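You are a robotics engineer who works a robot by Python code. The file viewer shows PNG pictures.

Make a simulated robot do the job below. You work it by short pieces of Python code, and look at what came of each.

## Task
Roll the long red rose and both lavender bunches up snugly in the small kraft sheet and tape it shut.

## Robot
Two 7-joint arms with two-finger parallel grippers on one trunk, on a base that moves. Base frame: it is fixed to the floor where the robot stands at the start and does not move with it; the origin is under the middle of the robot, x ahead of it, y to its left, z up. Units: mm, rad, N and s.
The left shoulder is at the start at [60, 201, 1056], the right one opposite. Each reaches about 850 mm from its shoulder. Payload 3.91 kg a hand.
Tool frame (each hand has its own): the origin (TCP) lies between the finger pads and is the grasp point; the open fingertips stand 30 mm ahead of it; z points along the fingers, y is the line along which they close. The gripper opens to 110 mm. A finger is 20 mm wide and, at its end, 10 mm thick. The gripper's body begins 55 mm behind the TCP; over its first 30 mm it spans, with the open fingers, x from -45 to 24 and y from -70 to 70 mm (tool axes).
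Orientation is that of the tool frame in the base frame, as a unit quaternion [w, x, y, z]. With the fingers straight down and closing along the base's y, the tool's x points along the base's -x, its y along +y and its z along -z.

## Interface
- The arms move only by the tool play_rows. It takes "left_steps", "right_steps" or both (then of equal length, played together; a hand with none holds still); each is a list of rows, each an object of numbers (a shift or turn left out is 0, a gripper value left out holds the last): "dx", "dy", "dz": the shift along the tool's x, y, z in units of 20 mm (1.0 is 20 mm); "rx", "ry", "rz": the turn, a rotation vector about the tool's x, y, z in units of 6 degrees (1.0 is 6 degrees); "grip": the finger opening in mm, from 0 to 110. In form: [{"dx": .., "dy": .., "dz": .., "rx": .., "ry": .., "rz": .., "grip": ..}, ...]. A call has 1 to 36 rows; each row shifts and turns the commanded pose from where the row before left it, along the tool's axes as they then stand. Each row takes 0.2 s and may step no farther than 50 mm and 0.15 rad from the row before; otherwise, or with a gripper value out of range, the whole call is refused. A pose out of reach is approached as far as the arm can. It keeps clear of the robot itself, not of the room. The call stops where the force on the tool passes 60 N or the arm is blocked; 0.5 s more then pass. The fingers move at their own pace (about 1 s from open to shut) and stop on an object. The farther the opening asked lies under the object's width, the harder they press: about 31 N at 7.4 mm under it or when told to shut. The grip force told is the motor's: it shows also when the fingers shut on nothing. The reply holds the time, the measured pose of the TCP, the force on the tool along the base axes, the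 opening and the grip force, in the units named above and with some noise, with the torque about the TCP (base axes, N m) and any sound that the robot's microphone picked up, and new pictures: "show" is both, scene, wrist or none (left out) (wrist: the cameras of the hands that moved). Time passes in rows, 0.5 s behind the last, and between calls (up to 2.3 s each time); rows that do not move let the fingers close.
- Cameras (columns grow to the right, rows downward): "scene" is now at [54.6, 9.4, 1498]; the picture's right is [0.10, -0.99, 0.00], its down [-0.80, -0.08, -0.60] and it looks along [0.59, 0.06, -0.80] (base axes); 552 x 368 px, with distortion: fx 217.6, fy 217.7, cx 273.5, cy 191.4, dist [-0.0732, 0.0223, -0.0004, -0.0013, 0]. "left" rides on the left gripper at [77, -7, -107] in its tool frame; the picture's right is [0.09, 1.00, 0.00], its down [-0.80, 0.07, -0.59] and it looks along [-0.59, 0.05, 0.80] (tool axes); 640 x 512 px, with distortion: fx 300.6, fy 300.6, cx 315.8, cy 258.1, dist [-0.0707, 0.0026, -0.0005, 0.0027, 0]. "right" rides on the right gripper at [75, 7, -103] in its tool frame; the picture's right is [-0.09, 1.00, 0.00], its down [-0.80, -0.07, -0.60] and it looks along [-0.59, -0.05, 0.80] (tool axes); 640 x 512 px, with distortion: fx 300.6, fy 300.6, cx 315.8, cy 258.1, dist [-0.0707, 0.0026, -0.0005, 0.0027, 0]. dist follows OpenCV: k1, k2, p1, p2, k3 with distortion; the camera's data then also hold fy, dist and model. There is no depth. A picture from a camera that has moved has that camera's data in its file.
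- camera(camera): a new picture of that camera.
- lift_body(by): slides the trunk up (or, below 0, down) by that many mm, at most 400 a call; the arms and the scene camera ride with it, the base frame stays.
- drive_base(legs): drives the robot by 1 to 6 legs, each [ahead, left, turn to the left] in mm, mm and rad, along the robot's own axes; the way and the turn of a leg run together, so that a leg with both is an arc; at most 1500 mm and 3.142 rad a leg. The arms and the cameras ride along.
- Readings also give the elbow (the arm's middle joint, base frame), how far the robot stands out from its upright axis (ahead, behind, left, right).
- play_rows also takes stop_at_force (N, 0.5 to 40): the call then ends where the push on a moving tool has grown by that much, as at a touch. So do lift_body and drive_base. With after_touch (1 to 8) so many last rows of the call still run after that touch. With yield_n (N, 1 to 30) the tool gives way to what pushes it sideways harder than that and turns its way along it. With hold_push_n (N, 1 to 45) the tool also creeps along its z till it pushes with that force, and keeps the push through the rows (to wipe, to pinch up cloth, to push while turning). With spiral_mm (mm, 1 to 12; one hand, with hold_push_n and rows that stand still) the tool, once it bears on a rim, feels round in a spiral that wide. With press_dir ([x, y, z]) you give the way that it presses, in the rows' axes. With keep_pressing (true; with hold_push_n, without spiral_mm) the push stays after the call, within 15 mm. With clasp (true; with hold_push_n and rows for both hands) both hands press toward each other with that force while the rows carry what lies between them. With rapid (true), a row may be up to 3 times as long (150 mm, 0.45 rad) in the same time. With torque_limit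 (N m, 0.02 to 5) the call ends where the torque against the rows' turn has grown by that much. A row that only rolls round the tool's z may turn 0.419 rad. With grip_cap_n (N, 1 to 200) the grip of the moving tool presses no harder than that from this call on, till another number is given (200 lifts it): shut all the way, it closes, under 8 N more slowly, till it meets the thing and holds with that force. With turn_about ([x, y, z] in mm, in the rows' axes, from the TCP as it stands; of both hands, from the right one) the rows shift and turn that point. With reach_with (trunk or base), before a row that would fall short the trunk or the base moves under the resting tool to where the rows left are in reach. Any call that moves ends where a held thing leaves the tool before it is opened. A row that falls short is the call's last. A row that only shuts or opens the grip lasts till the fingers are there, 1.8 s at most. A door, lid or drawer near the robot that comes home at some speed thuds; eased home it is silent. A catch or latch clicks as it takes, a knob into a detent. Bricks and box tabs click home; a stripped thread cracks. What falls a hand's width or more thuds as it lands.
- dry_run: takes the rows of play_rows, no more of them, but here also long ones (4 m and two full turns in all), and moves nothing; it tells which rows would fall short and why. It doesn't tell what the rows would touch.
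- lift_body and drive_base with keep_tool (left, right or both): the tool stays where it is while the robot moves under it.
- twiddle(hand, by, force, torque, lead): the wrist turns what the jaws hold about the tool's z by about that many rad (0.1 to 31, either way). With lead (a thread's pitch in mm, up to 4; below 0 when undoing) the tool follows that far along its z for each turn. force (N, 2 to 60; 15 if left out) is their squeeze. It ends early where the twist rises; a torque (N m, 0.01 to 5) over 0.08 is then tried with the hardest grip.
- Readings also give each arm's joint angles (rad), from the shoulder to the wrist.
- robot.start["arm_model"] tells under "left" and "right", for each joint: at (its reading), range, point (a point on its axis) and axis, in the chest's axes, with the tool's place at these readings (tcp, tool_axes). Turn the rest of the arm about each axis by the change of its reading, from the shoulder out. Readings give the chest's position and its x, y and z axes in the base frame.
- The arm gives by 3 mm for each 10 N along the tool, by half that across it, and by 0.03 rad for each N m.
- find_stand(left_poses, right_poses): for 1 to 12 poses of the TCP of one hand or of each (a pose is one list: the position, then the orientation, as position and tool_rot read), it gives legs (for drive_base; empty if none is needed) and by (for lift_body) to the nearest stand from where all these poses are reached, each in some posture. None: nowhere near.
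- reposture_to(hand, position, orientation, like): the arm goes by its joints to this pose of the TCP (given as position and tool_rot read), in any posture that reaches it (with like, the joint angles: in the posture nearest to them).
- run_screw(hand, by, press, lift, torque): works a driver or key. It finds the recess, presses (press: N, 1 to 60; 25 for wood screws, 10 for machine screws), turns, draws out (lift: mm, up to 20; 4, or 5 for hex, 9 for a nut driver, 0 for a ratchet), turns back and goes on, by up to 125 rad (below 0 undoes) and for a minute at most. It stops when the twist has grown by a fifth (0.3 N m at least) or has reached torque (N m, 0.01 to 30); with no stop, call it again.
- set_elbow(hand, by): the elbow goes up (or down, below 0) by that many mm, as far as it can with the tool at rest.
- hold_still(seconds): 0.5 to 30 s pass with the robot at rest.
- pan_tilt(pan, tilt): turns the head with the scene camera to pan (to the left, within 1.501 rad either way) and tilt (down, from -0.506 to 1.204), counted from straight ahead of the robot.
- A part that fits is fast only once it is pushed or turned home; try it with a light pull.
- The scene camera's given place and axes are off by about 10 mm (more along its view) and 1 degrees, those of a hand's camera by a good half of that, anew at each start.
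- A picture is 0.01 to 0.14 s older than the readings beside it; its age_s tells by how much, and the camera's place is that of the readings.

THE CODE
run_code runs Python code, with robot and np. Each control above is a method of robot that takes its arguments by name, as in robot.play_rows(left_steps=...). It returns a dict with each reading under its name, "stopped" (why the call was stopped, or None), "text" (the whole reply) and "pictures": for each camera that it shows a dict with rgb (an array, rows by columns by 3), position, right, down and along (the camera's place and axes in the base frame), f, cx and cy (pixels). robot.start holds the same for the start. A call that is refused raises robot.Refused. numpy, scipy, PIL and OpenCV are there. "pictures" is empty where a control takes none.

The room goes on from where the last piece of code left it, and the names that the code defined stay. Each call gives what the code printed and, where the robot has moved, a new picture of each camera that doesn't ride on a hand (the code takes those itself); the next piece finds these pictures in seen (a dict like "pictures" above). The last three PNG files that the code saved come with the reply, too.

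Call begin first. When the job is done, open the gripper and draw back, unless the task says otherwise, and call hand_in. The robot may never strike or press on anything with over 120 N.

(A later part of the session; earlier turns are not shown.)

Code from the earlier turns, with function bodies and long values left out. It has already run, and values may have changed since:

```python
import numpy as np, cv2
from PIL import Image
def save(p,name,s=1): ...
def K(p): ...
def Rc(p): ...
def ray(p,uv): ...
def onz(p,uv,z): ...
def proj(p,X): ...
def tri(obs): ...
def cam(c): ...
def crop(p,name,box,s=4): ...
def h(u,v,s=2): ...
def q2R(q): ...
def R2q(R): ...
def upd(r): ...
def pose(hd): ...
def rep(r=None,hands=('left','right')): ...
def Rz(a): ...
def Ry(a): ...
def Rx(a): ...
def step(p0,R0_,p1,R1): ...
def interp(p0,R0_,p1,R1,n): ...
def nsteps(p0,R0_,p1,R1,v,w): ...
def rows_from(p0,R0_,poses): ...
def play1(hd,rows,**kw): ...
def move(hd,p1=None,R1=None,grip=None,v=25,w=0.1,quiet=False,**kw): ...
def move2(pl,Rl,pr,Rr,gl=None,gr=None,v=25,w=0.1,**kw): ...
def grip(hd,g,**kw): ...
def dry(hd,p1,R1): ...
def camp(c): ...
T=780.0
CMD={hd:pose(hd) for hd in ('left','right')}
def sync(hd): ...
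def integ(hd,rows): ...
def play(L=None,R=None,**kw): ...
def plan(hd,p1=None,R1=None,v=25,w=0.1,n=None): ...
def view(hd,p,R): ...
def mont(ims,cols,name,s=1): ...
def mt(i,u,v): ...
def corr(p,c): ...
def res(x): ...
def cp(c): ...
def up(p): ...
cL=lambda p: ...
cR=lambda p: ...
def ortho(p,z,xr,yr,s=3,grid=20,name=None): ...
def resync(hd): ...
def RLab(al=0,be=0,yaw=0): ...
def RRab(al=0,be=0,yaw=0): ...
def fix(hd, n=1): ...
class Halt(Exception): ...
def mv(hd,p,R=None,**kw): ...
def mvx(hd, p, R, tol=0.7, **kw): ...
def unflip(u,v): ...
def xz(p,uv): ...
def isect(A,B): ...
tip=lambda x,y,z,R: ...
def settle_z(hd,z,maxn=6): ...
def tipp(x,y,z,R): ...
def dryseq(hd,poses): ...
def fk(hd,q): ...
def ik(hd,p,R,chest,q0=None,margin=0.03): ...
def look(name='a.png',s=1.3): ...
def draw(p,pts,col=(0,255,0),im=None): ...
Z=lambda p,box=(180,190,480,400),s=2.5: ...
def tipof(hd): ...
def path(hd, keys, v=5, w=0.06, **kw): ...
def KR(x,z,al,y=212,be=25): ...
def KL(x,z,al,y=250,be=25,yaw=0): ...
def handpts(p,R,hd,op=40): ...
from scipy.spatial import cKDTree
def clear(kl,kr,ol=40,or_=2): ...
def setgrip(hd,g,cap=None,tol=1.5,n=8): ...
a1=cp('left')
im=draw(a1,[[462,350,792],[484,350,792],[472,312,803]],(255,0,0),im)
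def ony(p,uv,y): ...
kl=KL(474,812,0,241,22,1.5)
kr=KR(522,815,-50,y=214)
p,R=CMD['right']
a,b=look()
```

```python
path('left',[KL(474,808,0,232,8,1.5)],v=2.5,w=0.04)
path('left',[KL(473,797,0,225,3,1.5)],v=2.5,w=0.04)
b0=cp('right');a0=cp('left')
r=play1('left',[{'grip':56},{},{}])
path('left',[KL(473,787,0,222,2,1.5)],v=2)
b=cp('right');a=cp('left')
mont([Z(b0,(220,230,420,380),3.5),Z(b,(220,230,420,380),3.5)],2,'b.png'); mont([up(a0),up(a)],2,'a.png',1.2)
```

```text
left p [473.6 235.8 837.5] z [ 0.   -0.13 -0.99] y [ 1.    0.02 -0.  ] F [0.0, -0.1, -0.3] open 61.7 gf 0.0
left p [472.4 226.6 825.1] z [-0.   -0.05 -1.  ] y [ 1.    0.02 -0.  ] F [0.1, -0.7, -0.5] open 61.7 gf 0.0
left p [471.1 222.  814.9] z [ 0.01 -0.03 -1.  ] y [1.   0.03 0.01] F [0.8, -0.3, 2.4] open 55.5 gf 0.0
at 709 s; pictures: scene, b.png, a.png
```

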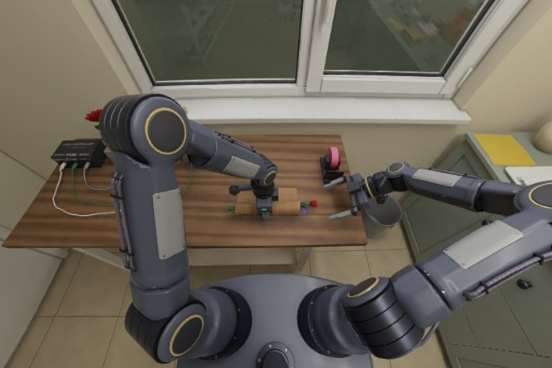

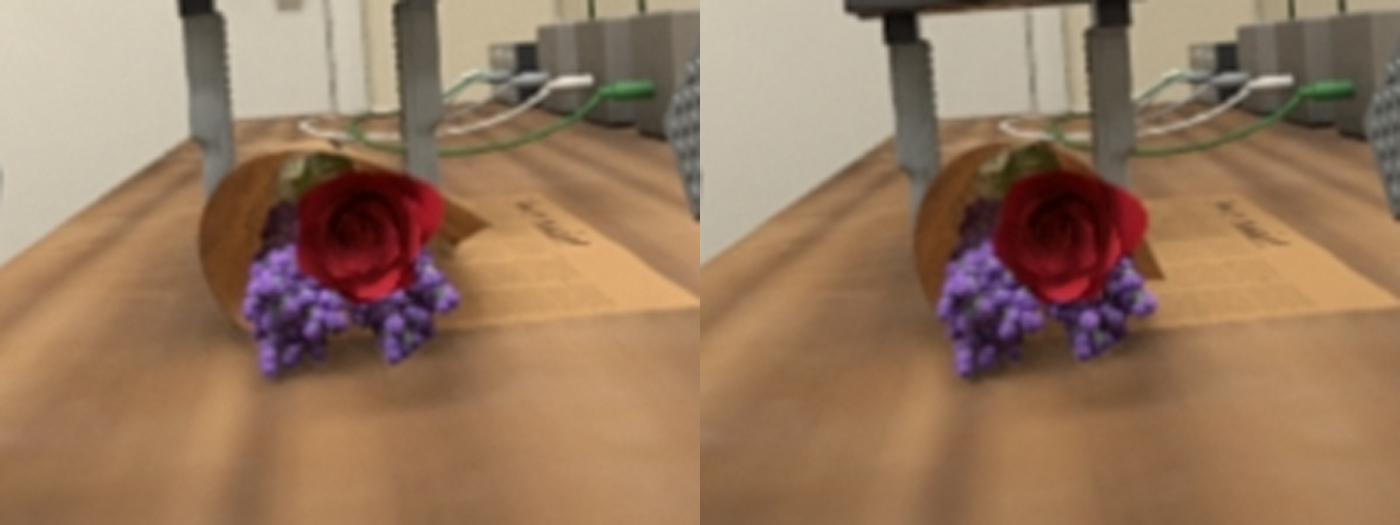

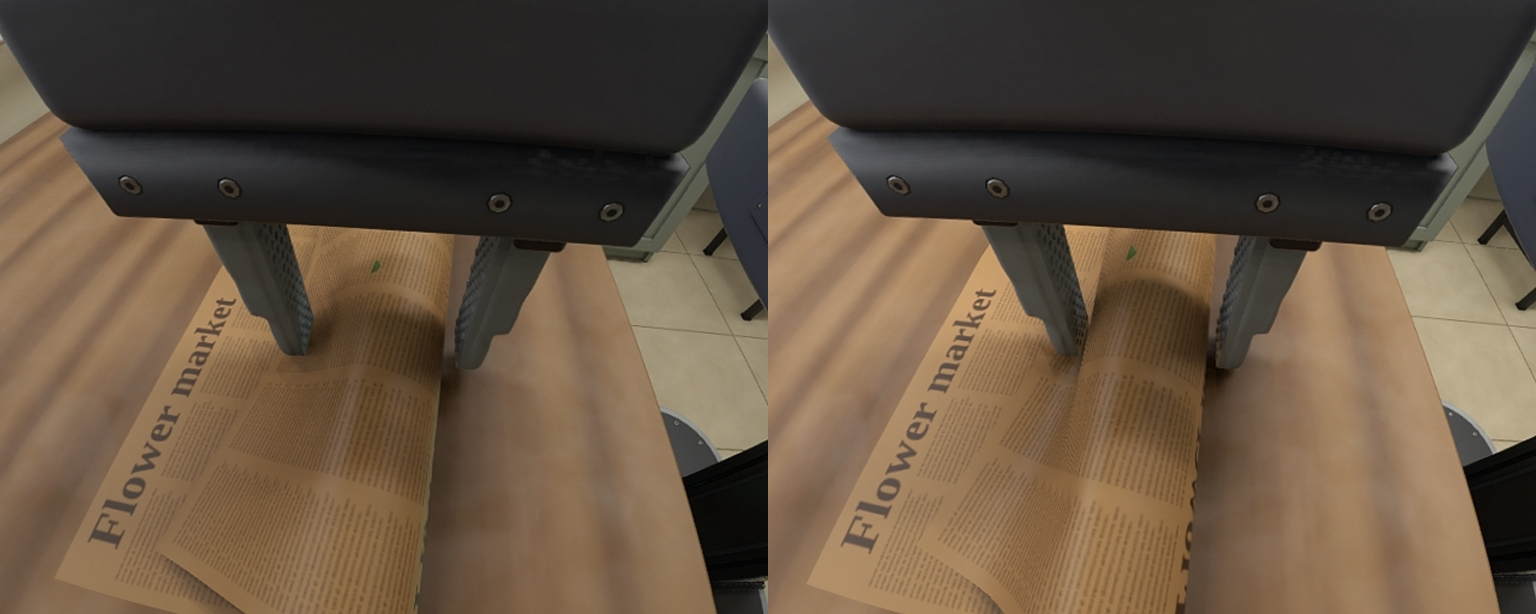

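```python
p,R=CMD['left']; mv('left',p+[1.5,0,1.0],R,v=2)
r=play1('left',[{'grip':50},{},{}],grip_cap_n=9); rep(r,('left',))
r=play1('left',[{'grip':34},{},{},{}],grip_cap_n=9); rep(r,('left',))
b0=cp('right');a0=cp('left')
p,R=CMD['left']; mv('left',p+[0,0,8],R,v=2)
r=upd(robot.hold_still(seconds=1.5)); rep(r,('left',))
b=cp('right');a=cp('left')
mont([Z(b0,(220,230,420,380),3.5),Z(b,(220,230,420,380),3.5)],2,'b.png'); mont([up(a0),up(a)],2,'a.png',1.2)
```

```text
left p [473.3 222.9 816.6] z [ 0.01 -0.03 -1.  ] y [1.   0.03 0.01] F [1.1, 0.2, 0.9] open 56.2 gf 0.2
left p [473.  222.6 816.6] z [ 0.   -0.03 -1.  ] y [1.   0.02 0.  ] F [0.2, 1.0, 0.5] open 49.9 gf 0.0
left p [472.4 223.4 815. ] z [ 0.   -0.03 -1.  ] y [1.   0.02 0.  ] F [0.0, -1.0, 1.7] open 46.1 gf 5.8
left p [473.4 221.9 825.6] z [ 0.   -0.03 -1.  ] y [1.   0.02 0.  ] F [-0.6, -0.5, 0.0] open 44.6 gf 5.5
left p [474.4 221.6 825.7] z [ 0.   -0.03 -1.  ] y [1.   0.03 0.  ] F [0.0, 0.6, 2.6] open 42.4 gf 6.6
at 715 s; pictures: scene, b.png, a.png
```

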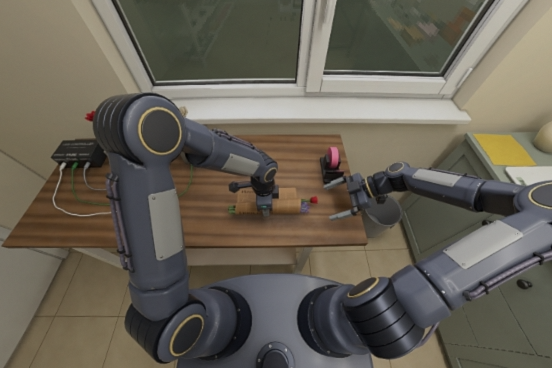

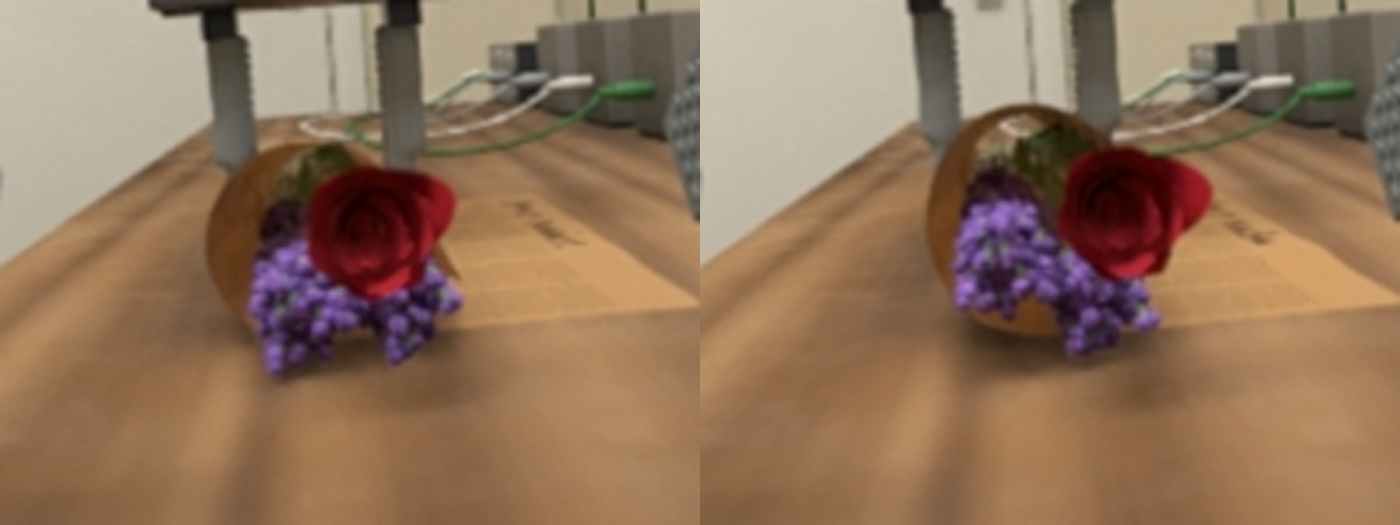

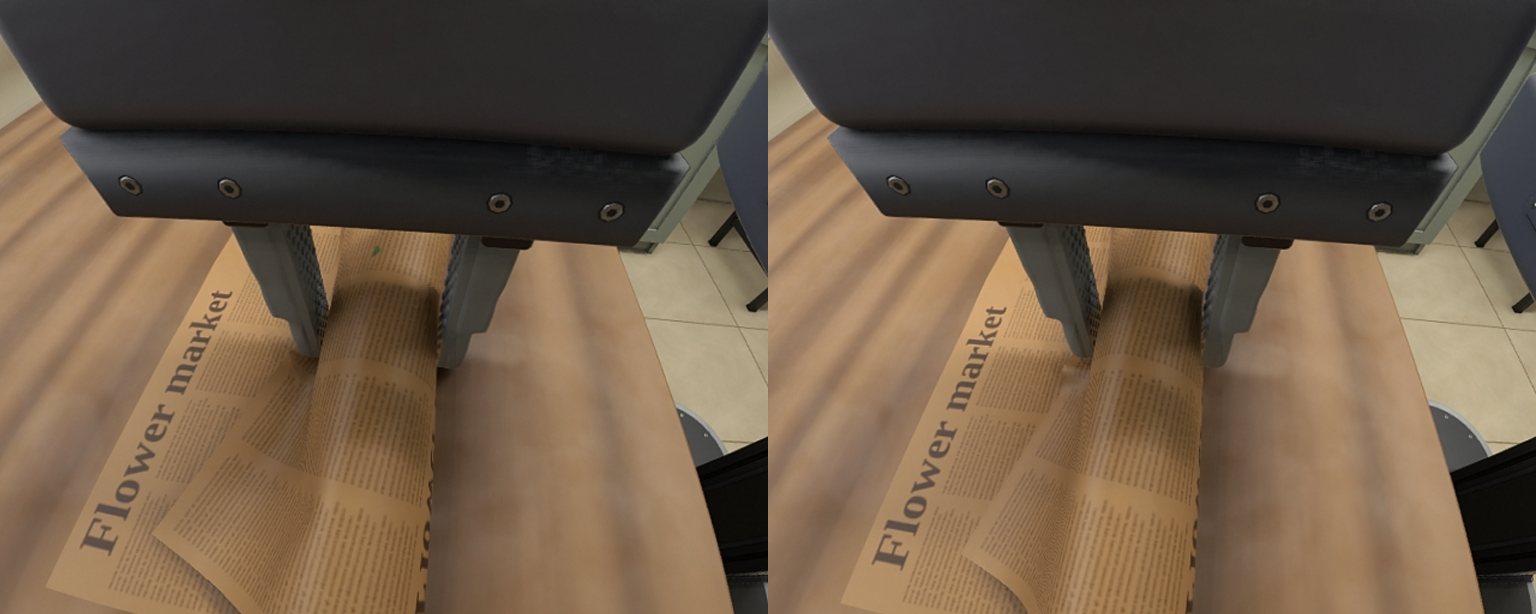

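```python
r=play1('left',[{'grip':43},{},{},{}]); rep(r,('left',))
b0=cp('right')
mv('right',[520,20,900],RRab(0,45),v=20)
mv('right',[545,50,850],RRab(-10,48,22),v=15)
b=cp('right');a=cp('left')
mont([Z(b0,(220,230,420,380),3.5),Z(b,(200,230,400,380),3.5)],2,'b.png'); mont([up(a),up(b)],2,'a.png',1.2)
```

```text
left p [473.6 221.6 824.4] z [ 0.   -0.03 -1.  ] y [1.   0.02 0.  ] F [0.5, -0.2, 0.4] open 44.5 gf 3.4
right p [519.8  20.  899.6] z [-0.    0.71 -0.71] y [-1.   -0.01 -0.  ] F [-0.9, 0.1, -0.6] open 109.8 gf 0.1
right p [544.1  51.7 848.5] z [-0.39  0.65 -0.66] y [-0.91 -0.37  0.18] F [0.2, -0.2, 0.2] open 109.8 gf 0.0
STOPPED stopped in row 5 (left hand): the held thing left the tool; the commanded pose is now the measured one
Traceback (most recent call last):
  File "code72", line 5, in <module>
    mv('right',[545,50,850],RRab(-10,48,22),v=15)
    ~~^^^^^^^^^^^^^^^^^^^^^^^^^^^^^^^^^^^^^^^^^^^
  File "code20", line 5, in mv
    if r['stopped'] and 'stop_at_force' not in kw: raise Halt(r['stopped'])
                                                   ^^^^^^^^^^^^^^^^^^^^^^^^
Halt: stopped in row 5 (left hand): the held thing left the tool; the commanded pose is now the measured one
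at 720 s; pictures: scene
```

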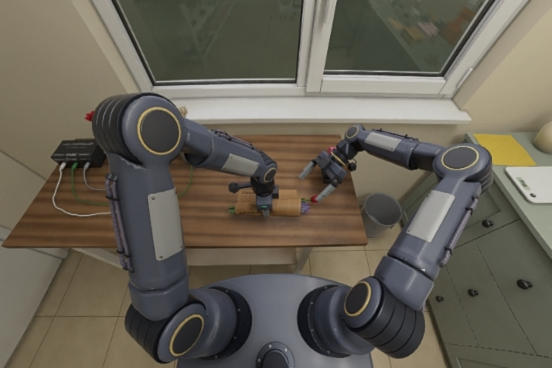

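```python
sync('left'); rep()
b=cp('right');a=cp('left')
mont([Z(b0,(220,230,420,380),3.5),Z(b,(200,230,400,380),3.5)],2,'b.png'); mont([up(a),up(b)],2,'a.png',1.2)
```

```text
left p [473.3 221.7 824. ] z [ 0.   -0.03 -1.  ] y [1.   0.03 0.  ] F [-1.6, 0.5, 0.0] open 43.3 gf 0.2
right p [544.1  51.7 848.5] z [-0.39  0.65 -0.66] y [-0.91 -0.37  0.18] F [0.2, -0.2, 0.2] open 109.8 gf 0.0
STOPPED stopped in row 5 (left hand): the held thing left the tool; the commanded pose is now the measured one
at 720 s; pictures: b.png, a.png
```

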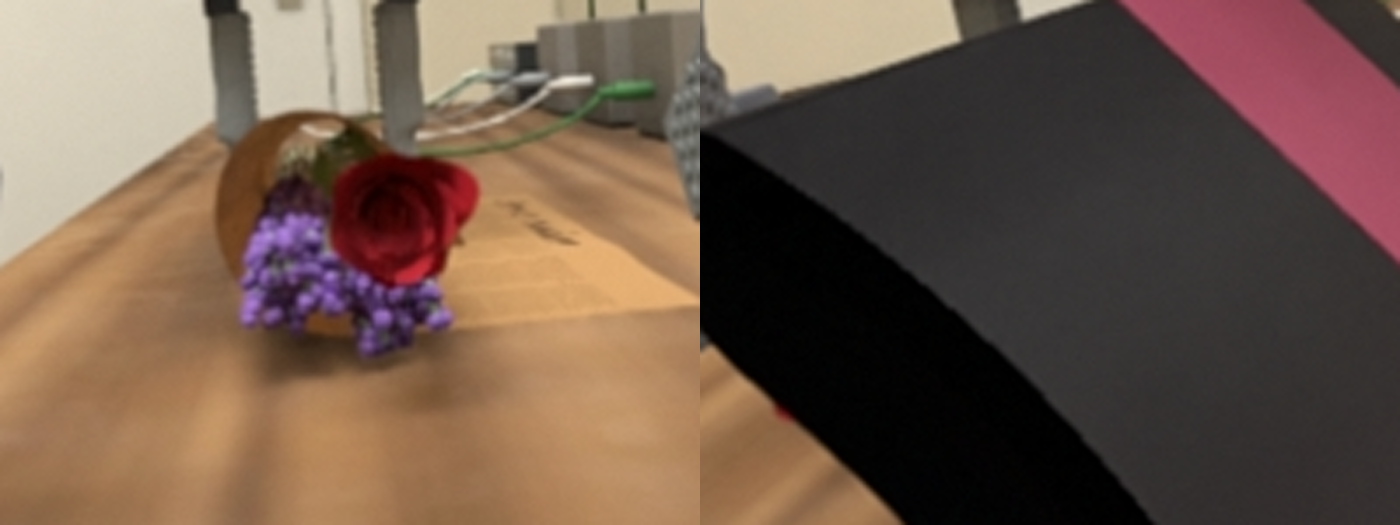

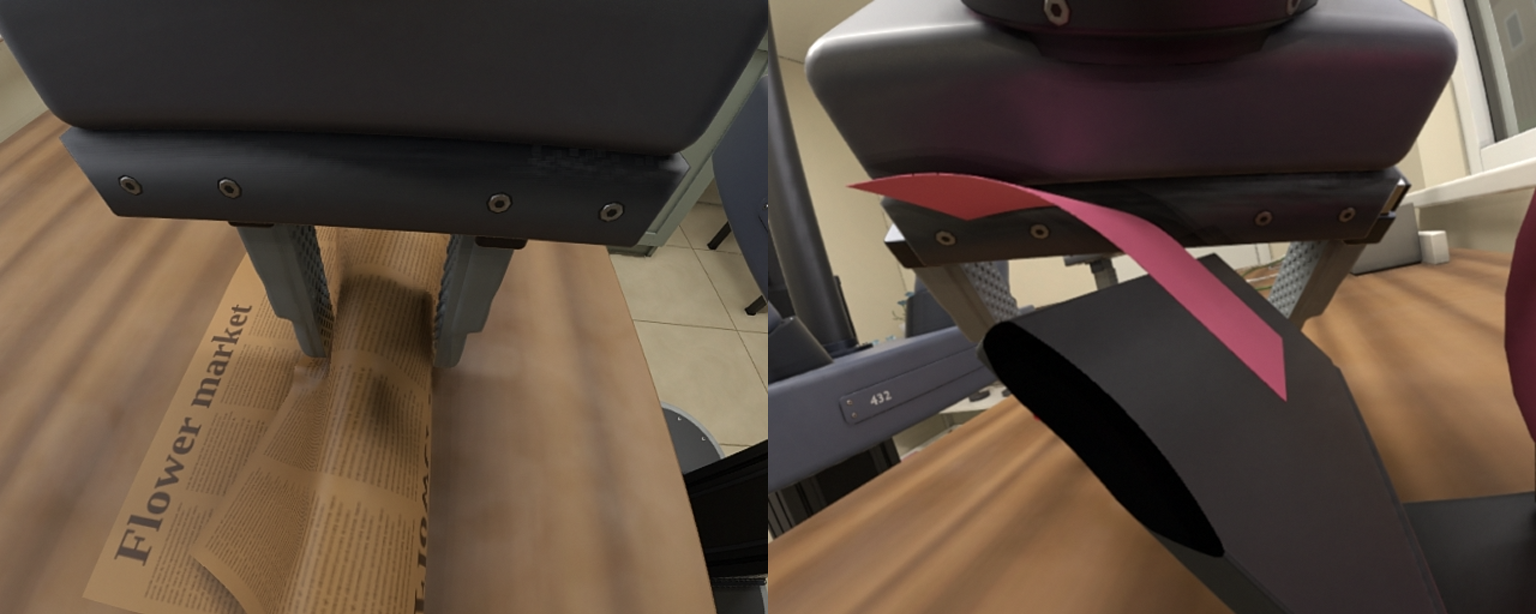

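```python
print(b['position'])
mv('right',[520,20,900],RRab(0,45),v=5,w=0.04,stop_at_force=4)
b0=cp('right')
mv('right',[480,10,900],RRab(0,45),v=10)
mv('right',[474,-12,850],RRab(0,52),v=15)
b=cp('right'); mont([up(b0),up(b)],2,'a.png',1.2)
```

```text
[597.16778602 -83.91490134 867.54893194]
right p [521.4  18.8 900.2] z [ 0.    0.71 -0.71] y [-1.  0. -0.] F [-0.2, 0.2, 0.4] open 109.8 gf 0.1
right p [479.7  10.1 899.2] z [ 0.    0.71 -0.71] y [-1. -0. -0.] F [-0.7, 0.5, 0.3] open 109.8 gf 0.0
right p [474.3 -12.4 851.1] z [-0.    0.79 -0.62] y [-1. -0. -0.] F [-0.9, -0.7, -0.4] open 109.8 gf 0.1
at 726 s; pictures: scene, a.png
```

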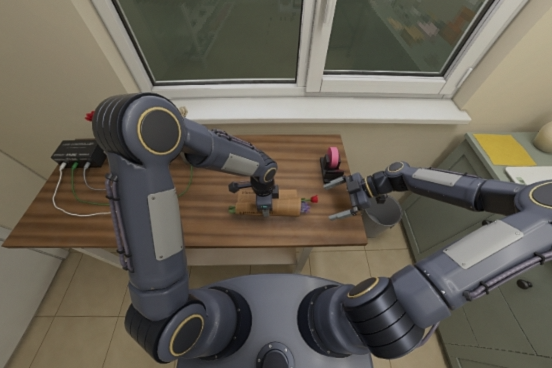

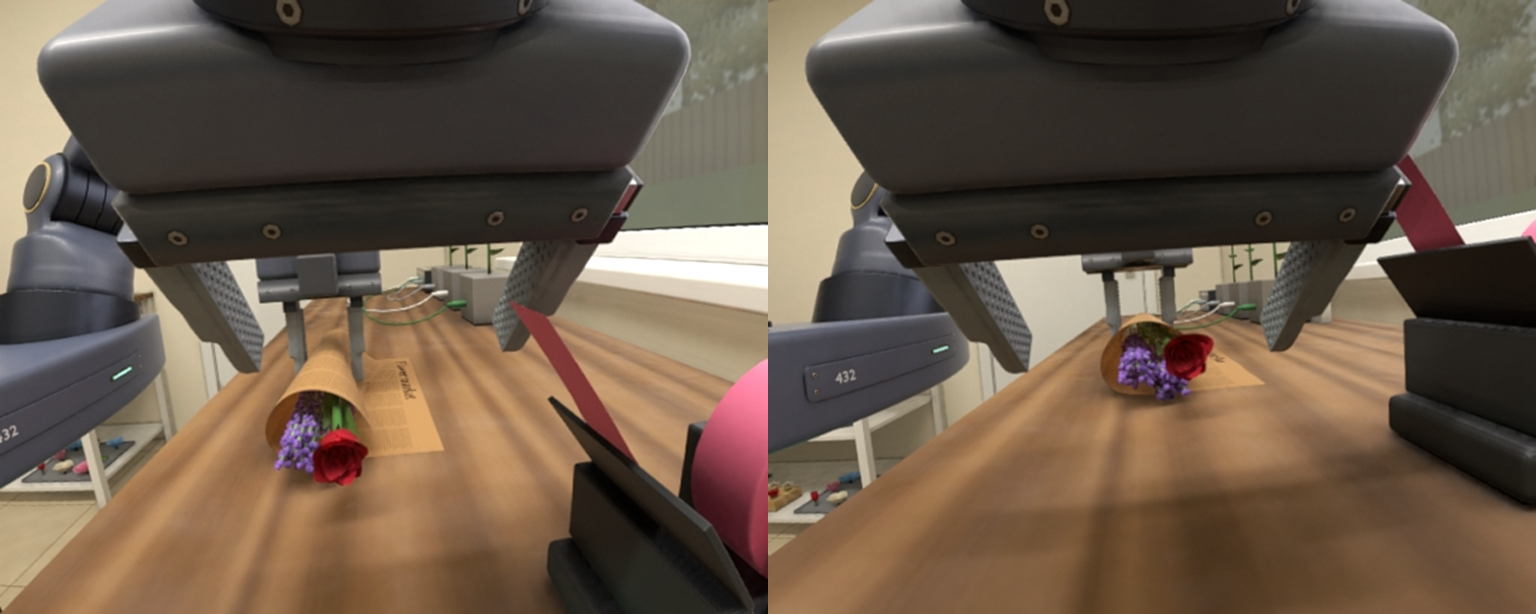

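```python
a=cp('left')
mont([Z(b,(240,230,420,360),4.5),Z(b0,(200,250,380,430),3.25)[:585,:585]][0:1],1,'b.png')
Image.fromarray(Z(b0,(200,250,400,420),5)).save('c.png')
Image.fromarray(cv2.resize(up(a),None,fx=1.6,fy=1.6,interpolation=cv2.INTER_CUBIC)).save('a.png')
rep()
```

```text
left p [473.4 221.3 824.1] z [ 0.   -0.03 -1.  ] y [1.   0.03 0.  ] F [-0.6, -0.5, -0.4] open 43.3 gf 0.2
right p [474.3 -12.4 851.1] z [-0.    0.79 -0.62] y [-1. -0. -0.] F [-0.9, -0.7, -0.4] open 109.8 gf 0.1
at 726 s; pictures: b.png, c.png, a.png
```

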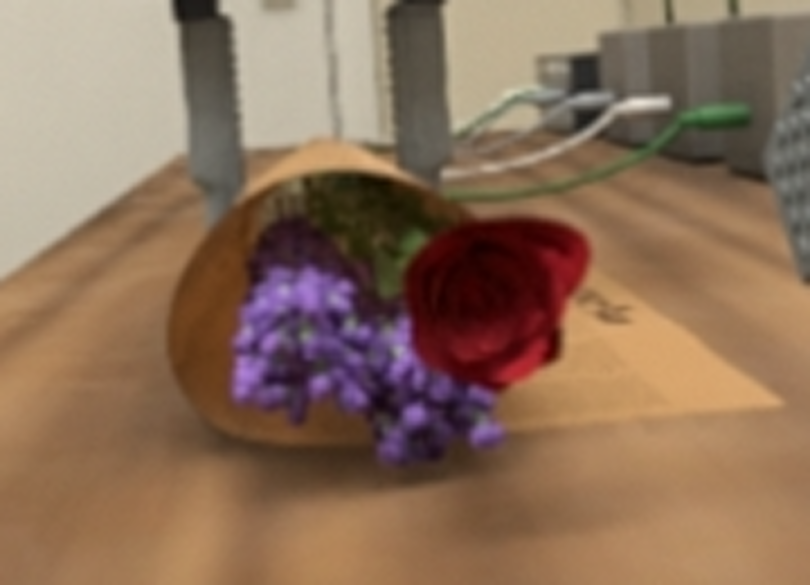

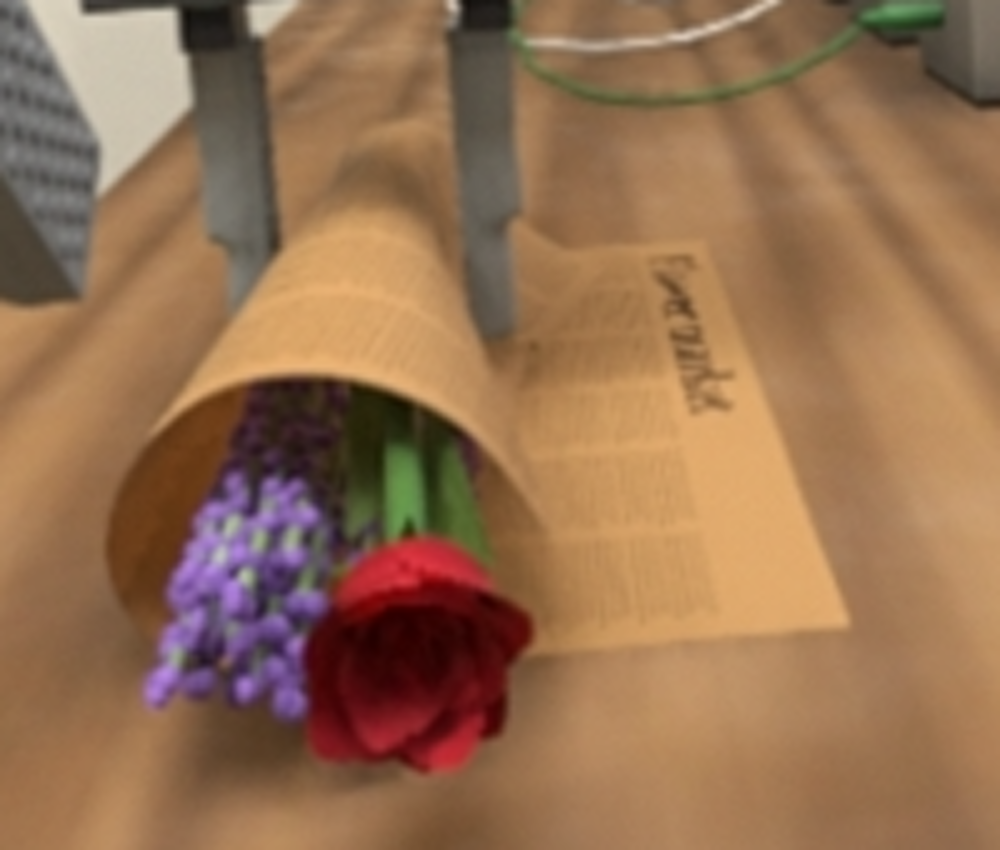

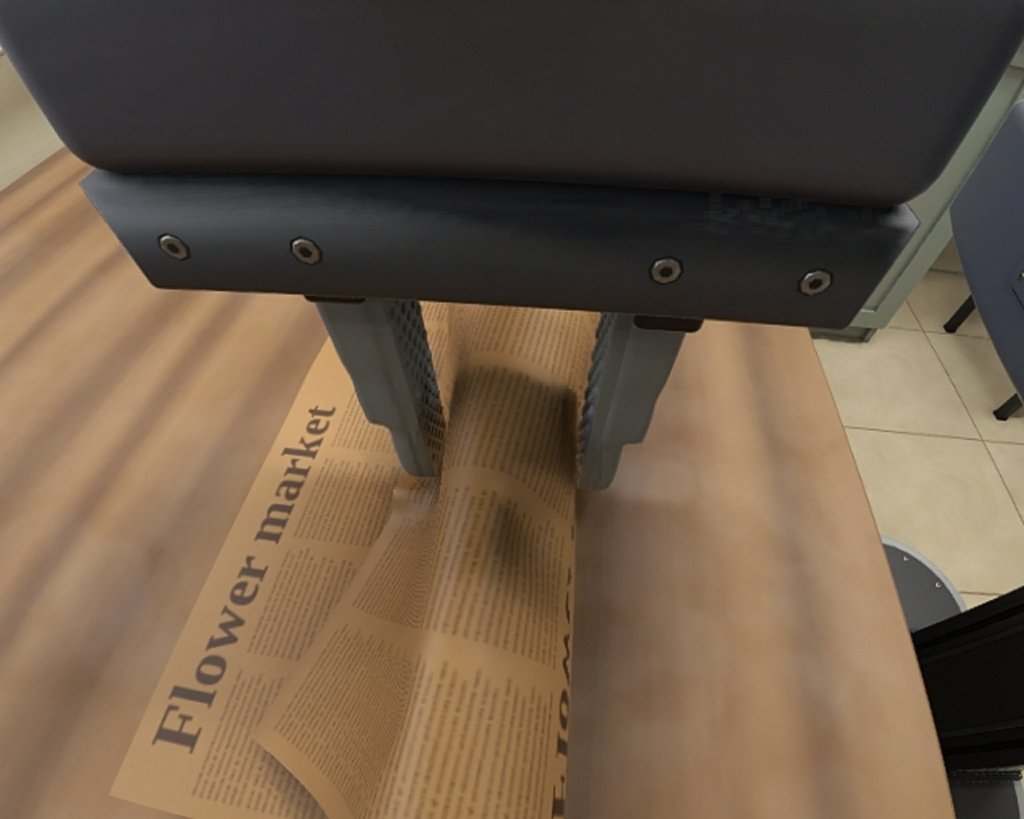

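```python
DISP=np.array([[x,y,z] for x in np.arange(596,712,8) for y in np.arange(-56,12,8) for z in np.arange(780,880,10)]+[[x,y,850+(615-x)*1.15] for x in np.arange(565,620,4) for y in (-34,-24,-14)])
def dclear(hd,p,R,op=110): return round(float(cKDTree(DISP).query(handpts(np.array(p,float),R,hd,op))[0].min()),1)
print(dclear('right',*pose('right')))
ims=[];ims2=[]
r=play1('left',[{'grip':58},{},{},{}])
for dz in (12,14):
    p,R=CMD['left']; mv('left',p+[0,0,dz],R,v=3)
    ims.append(up(cp('left'))); ims2.append(Z(cp('right'),(230,220,430,360),3.5))
mont(ims,2,'a.png',1.2); mont(ims2,2,'b.png')
```

```text
21.2
left p [473.5 220.9 838. ] z [ 0.   -0.03 -1.  ] y [1.   0.03 0.  ] F [0.8, 0.4, 0.5] open 58.0 gf 0.1
left p [474.4 221.3 852.1] z [ 0.   -0.03 -1.  ] y [1.   0.03 0.  ] F [-0.4, 0.8, 0.2] open 58.0 gf 0.0
at 730 s; pictures: scene, a.png, b.png
```

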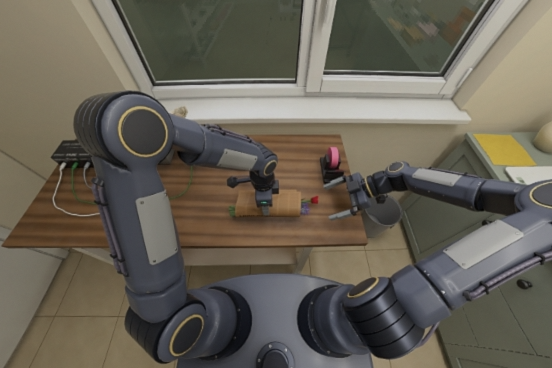

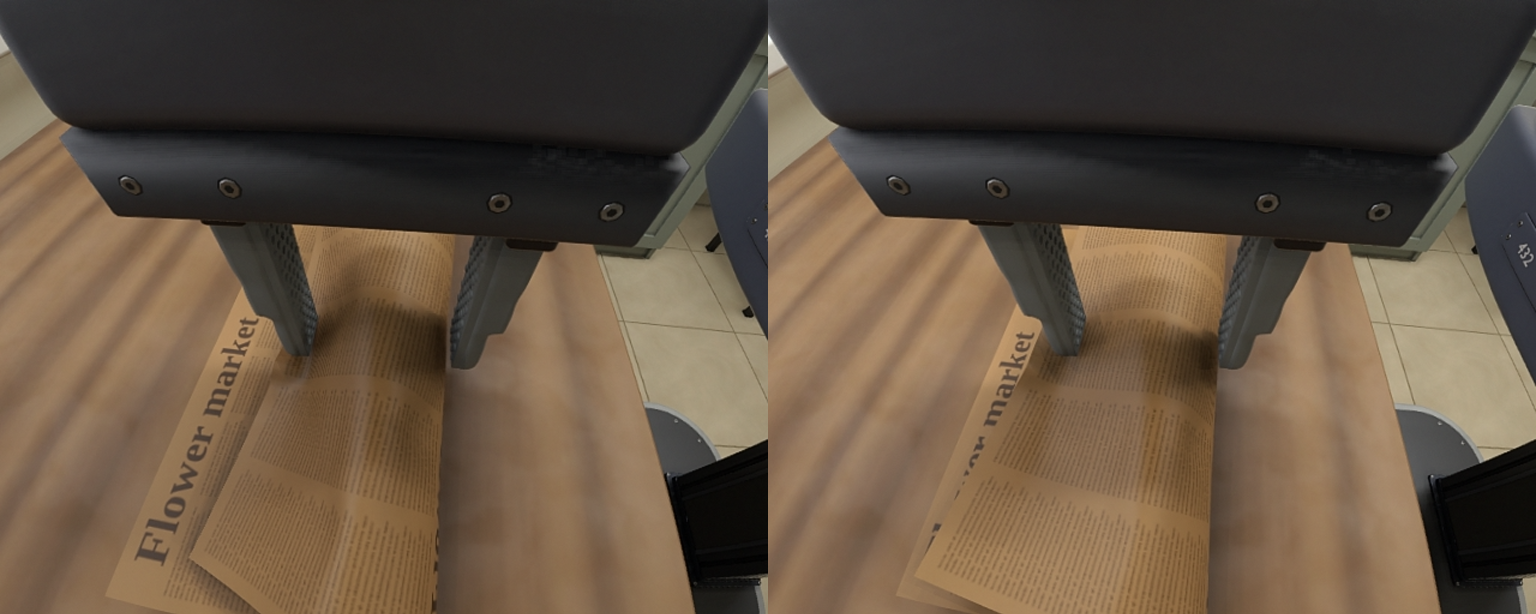

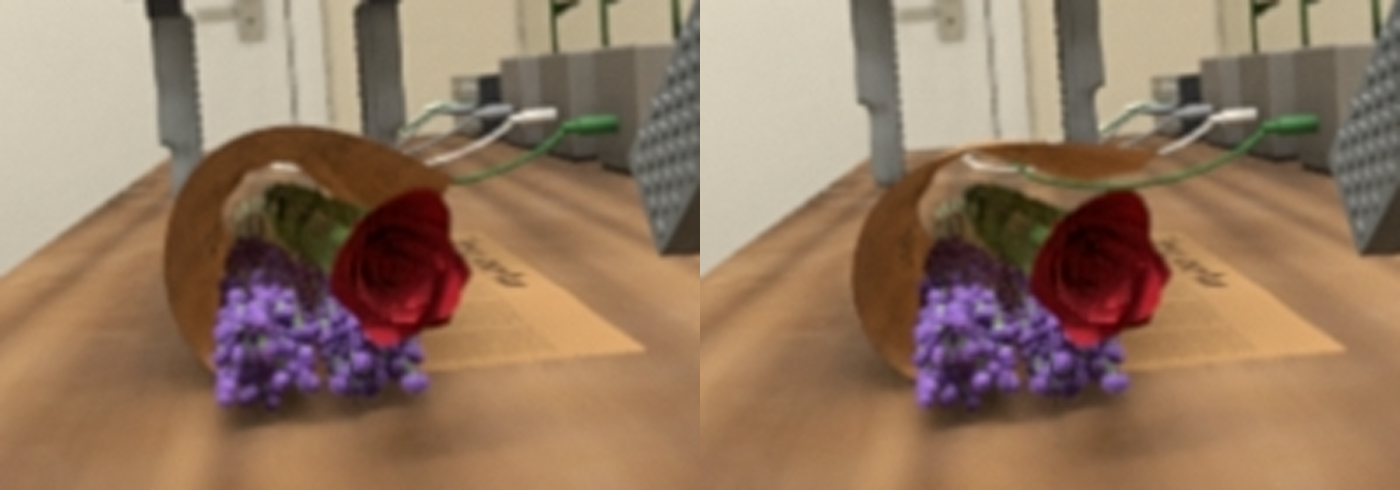

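```python
path('left',[KL(473,816,0,240,14,1.5),KL(473,813,0,262,28,1.5)],v=3,w=0.04)
a=cp('left');b=cp('right')
mont([up(a),up(b)],2,'a.png',1.3)
mv('right',[474,-12,900],RRab(0,45),v=15)
mv('right',[490,90,930],RRab(0,0),v=20)
b2=cp('right')
mont([ortho(b2,T+1,(420,600),(10,260),s=3.2),ortho(b2,T+13,(420,600),(10,260),s=3.2)],2,'b.png')
```

```text
left p [472.5 277.3 841.6] z [ 0.01 -0.47 -0.88] y [ 1.    0.03 -0.  ] F [0.5, -0.1, 0.7] open 58.0 gf 0.0
right p [475.8 -11.6 902. ] z [ 0.    0.71 -0.71] y [-1.  0.  0.] F [0.0, -0.3, 0.1] open 109.8 gf 0.1
right p [490.   89.6 930.4] z [-0.  0. -1.] y [-1.  0.  0.] F [0.1, 0.2, 0.8] open 109.8 gf 0.1
at 738 s; pictures: scene, a.png, b.png
```

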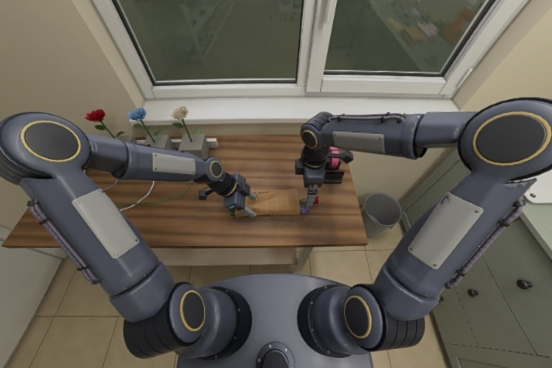

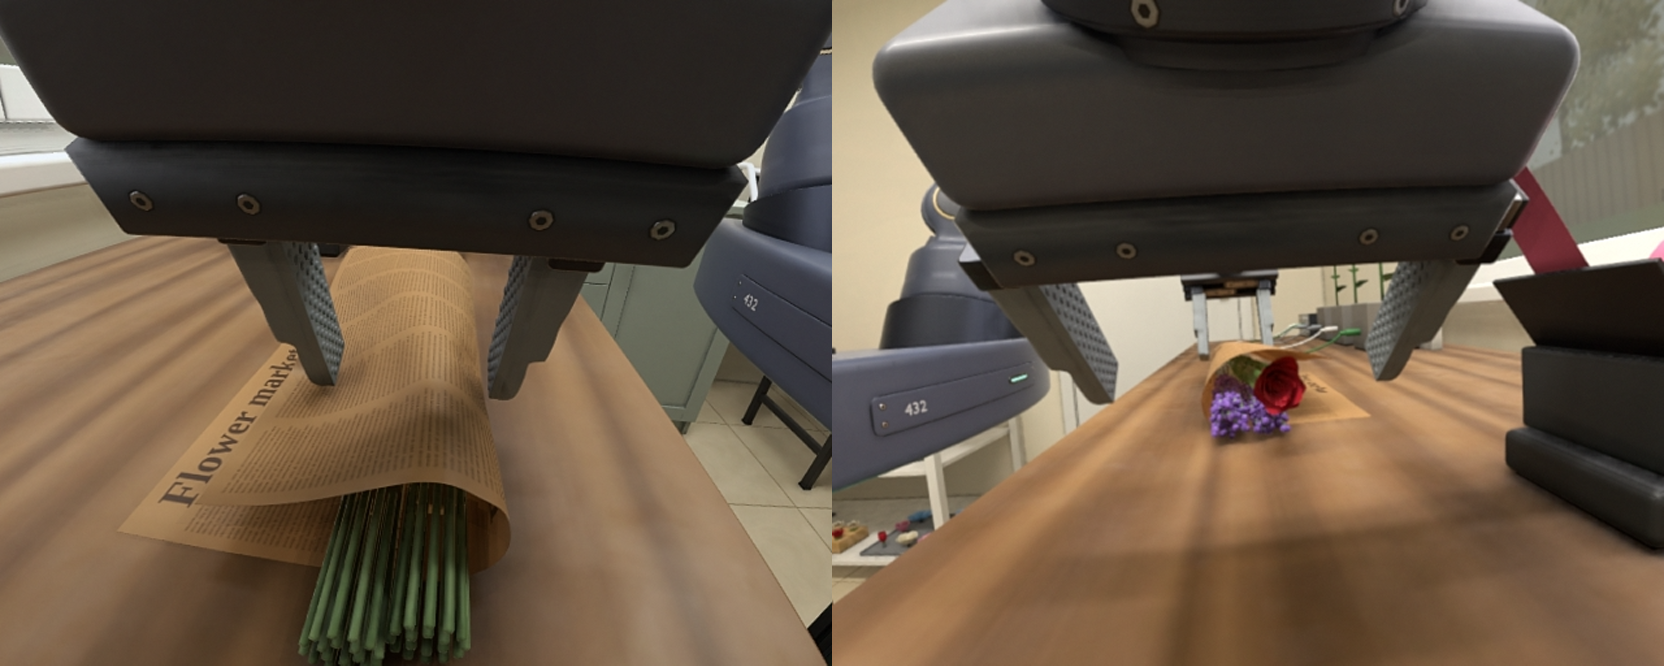

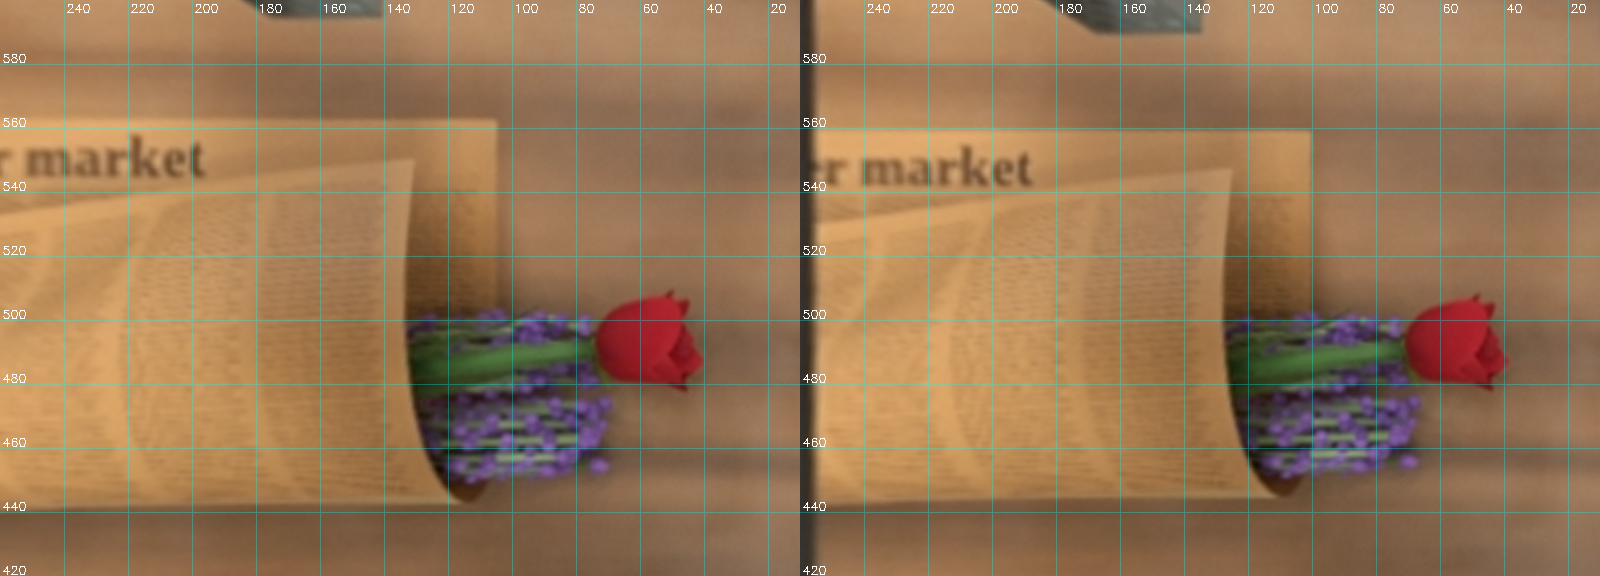

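```python
path('left',[KL(473,801,0,258,28,1)],v=2)
a=cp('left');b=cp('right')
mont([up(a),up(b)],2,'a.png',1.3)
for kr in [KR(552,783,0,195,0),KR(575,783,0,195,0),KR(552,783,0,200,10)]:
    print(clear(CMD['left'],kr,58,2),dclear('right',*kr,2))
```

```text
left p [473.1 272.  830.5] z [ 0.01 -0.47 -0.88] y [1.   0.02 0.  ] F [-0.4, 0.2, 1.1] open 58.0 gf 0.1
(18.7, 16.3, 3.0) 94.4
(19.0, 16.3, 3.0) 93.1
(32.6, 16.3, 1.3) 75.7
at 741 s; pictures: scene, a.png
```

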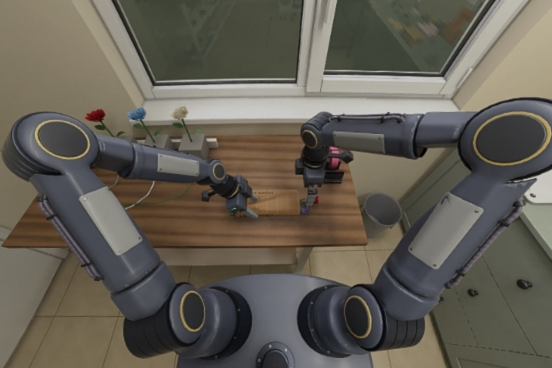

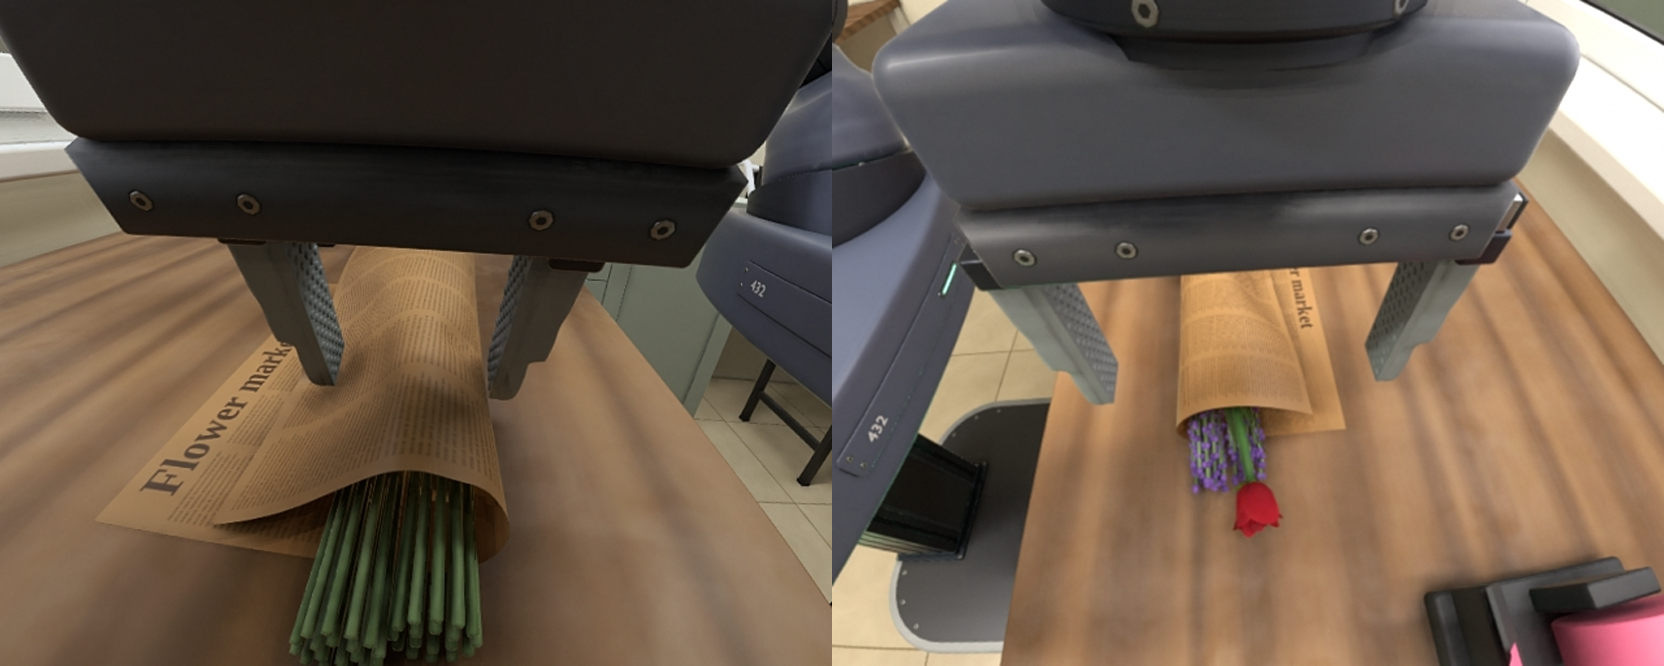

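```python
kl=KL(474,801,0,215,15,1)
for al in (-30,-40,-45):
    R=RRab(al,8); kr=(tipp(548,205,782+10*np.sin(np.radians(-al))+2,R),R)
    print(al,clear(kl,kr,58,2),dclear('right',*kr,2)); 
path('left',[KL(473,808,0,250,26,1),KL(474,808,0,218,15,1)],v=3,w=0.04)
path('left',[kl],v=2)
a=cp('left');b=cp('right')
mont([up(a),up(b)],2,'a.png',1.3)
ortho(b,T+1,(420,600),(10,260),s=3.2,name='b.png');
```

```text
-30 (0.9, 18.4, 2.3) 79.6
-40 (2.2, 18.4, 2.3) 76.9
-45 (6.1, 18.4, 2.3) 75.4
left p [474.5 225.7 839.3] z [ 0.01 -0.26 -0.97] y [1.   0.02 0.  ] F [0.5, 1.0, 0.0] open 58.0 gf 0.0
left p [474.6 223.3 832. ] z [ 0.01 -0.26 -0.96] y [1.   0.02 0.  ] F [0.4, 0.6, 0.0] open 58.0 gf 0.1
at 746 s; pictures: scene, a.png, b.png
```

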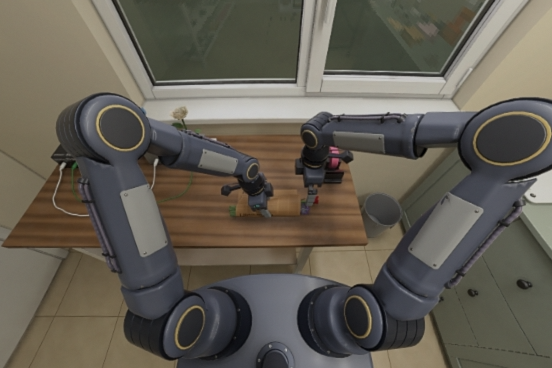

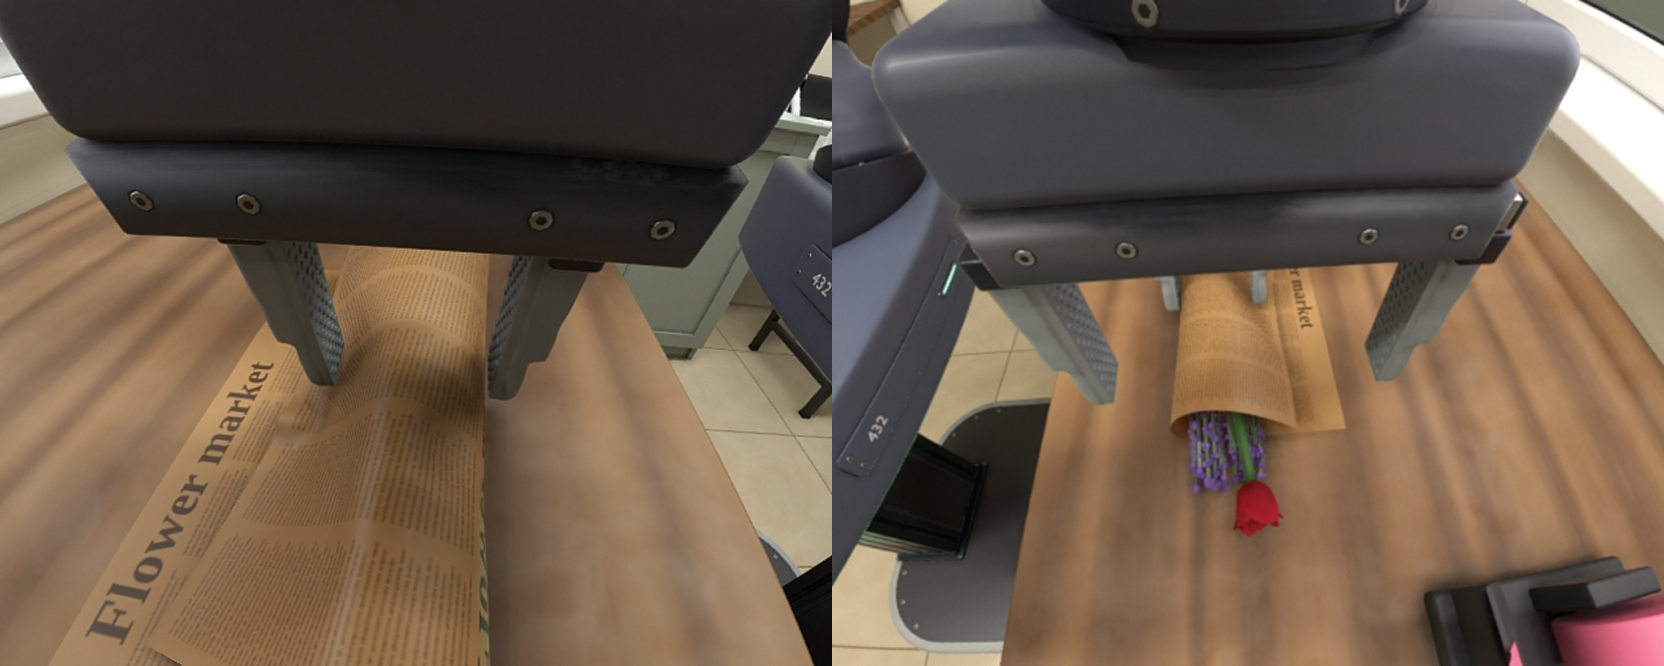

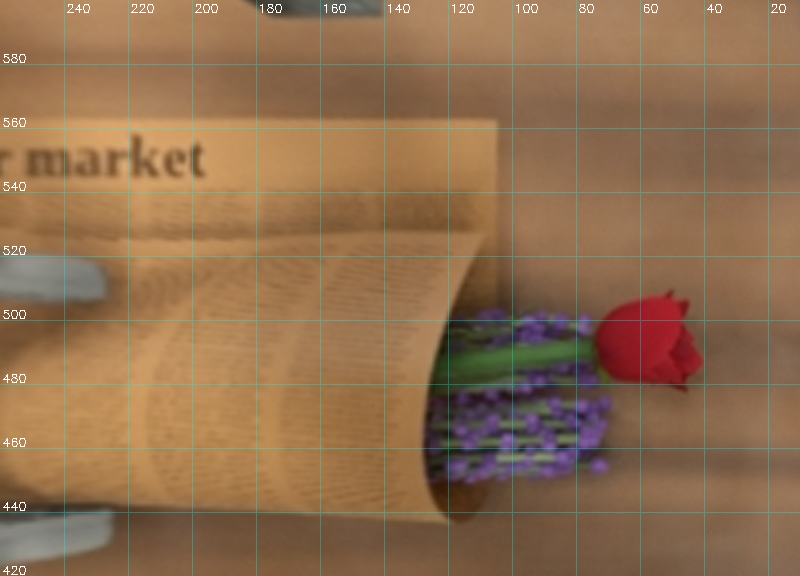

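```python
def low_tip(hd,R,op):
    # offset from tcp to the lowest fingertip corner
    C=np.array([[x,s_*(op/2+t),30] for x in (-10,10) for s_ in (-1,1) for t in (0,10)])@R.T
    return C[np.argmin(C[:,2]+1e-6*C[:,1])]
for bl,all_ in ((15,0),(25,0),(25,8)):
    kl=KL(474,802,all_,217,bl,1)
    for al,b_ in ((-45,8),(-40,20),(-30,25),(-15,30),(0,30),(-45,20)):
        R=RRab(al,b_); kr=(np.array([550,200,781.7])-low_tip('right',R,0),R)
        print(bl,all_,al,b_,clear(kl,kr,58,0),dclear('right',*kr,2))
```

```text
15 0 -45 8 (3.4, 19.4, 1.7) 80.1
15 0 -40 20 (0.8, 19.4, 1.7) 51.0
15 0 -30 25 (1.8, 19.4, 1.7) 40.7
15 0 -15 30 (2.8, 19.4, 1.7) 31.8
15 0 0 30 (4.6, 19.4, 1.7) 37.6
15 0 -45 20 (8.2, 19.4, 1.7) 51.1
25 0 -45 8 (6.7, 17.8, 1.7) 80.1
25 0 -40 20 (7.0, 17.8, 1.7) 51.0
25 0 -30 25 (2.6, 17.8, 1.7) 40.7
25 0 -15 30 (8.5, 17.8, 1.7) 31.8
25 0 0 30 (13.9, 17.8, 1.7) 37.6
25 0 -45 20 (13.5, 17.8, 1.7) 51.1
25 8 -45 8 (22.2, 12.4, 1.7) 80.1
25 8 -40 20 (18.0, 12.4, 1.7) 51.0
25 8 -30 25 (2.0, 12.4, 1.7) 40.7
25 8 -15 30 (7.9, 12.4, 1.7) 31.8
25 8 0 30 (14.9, 12.4, 1.7) 37.6
25 8 -45 20 (28.2, 12.4, 1.7) 51.1
at 746 s; pictures: none, as the robot has not moved
```

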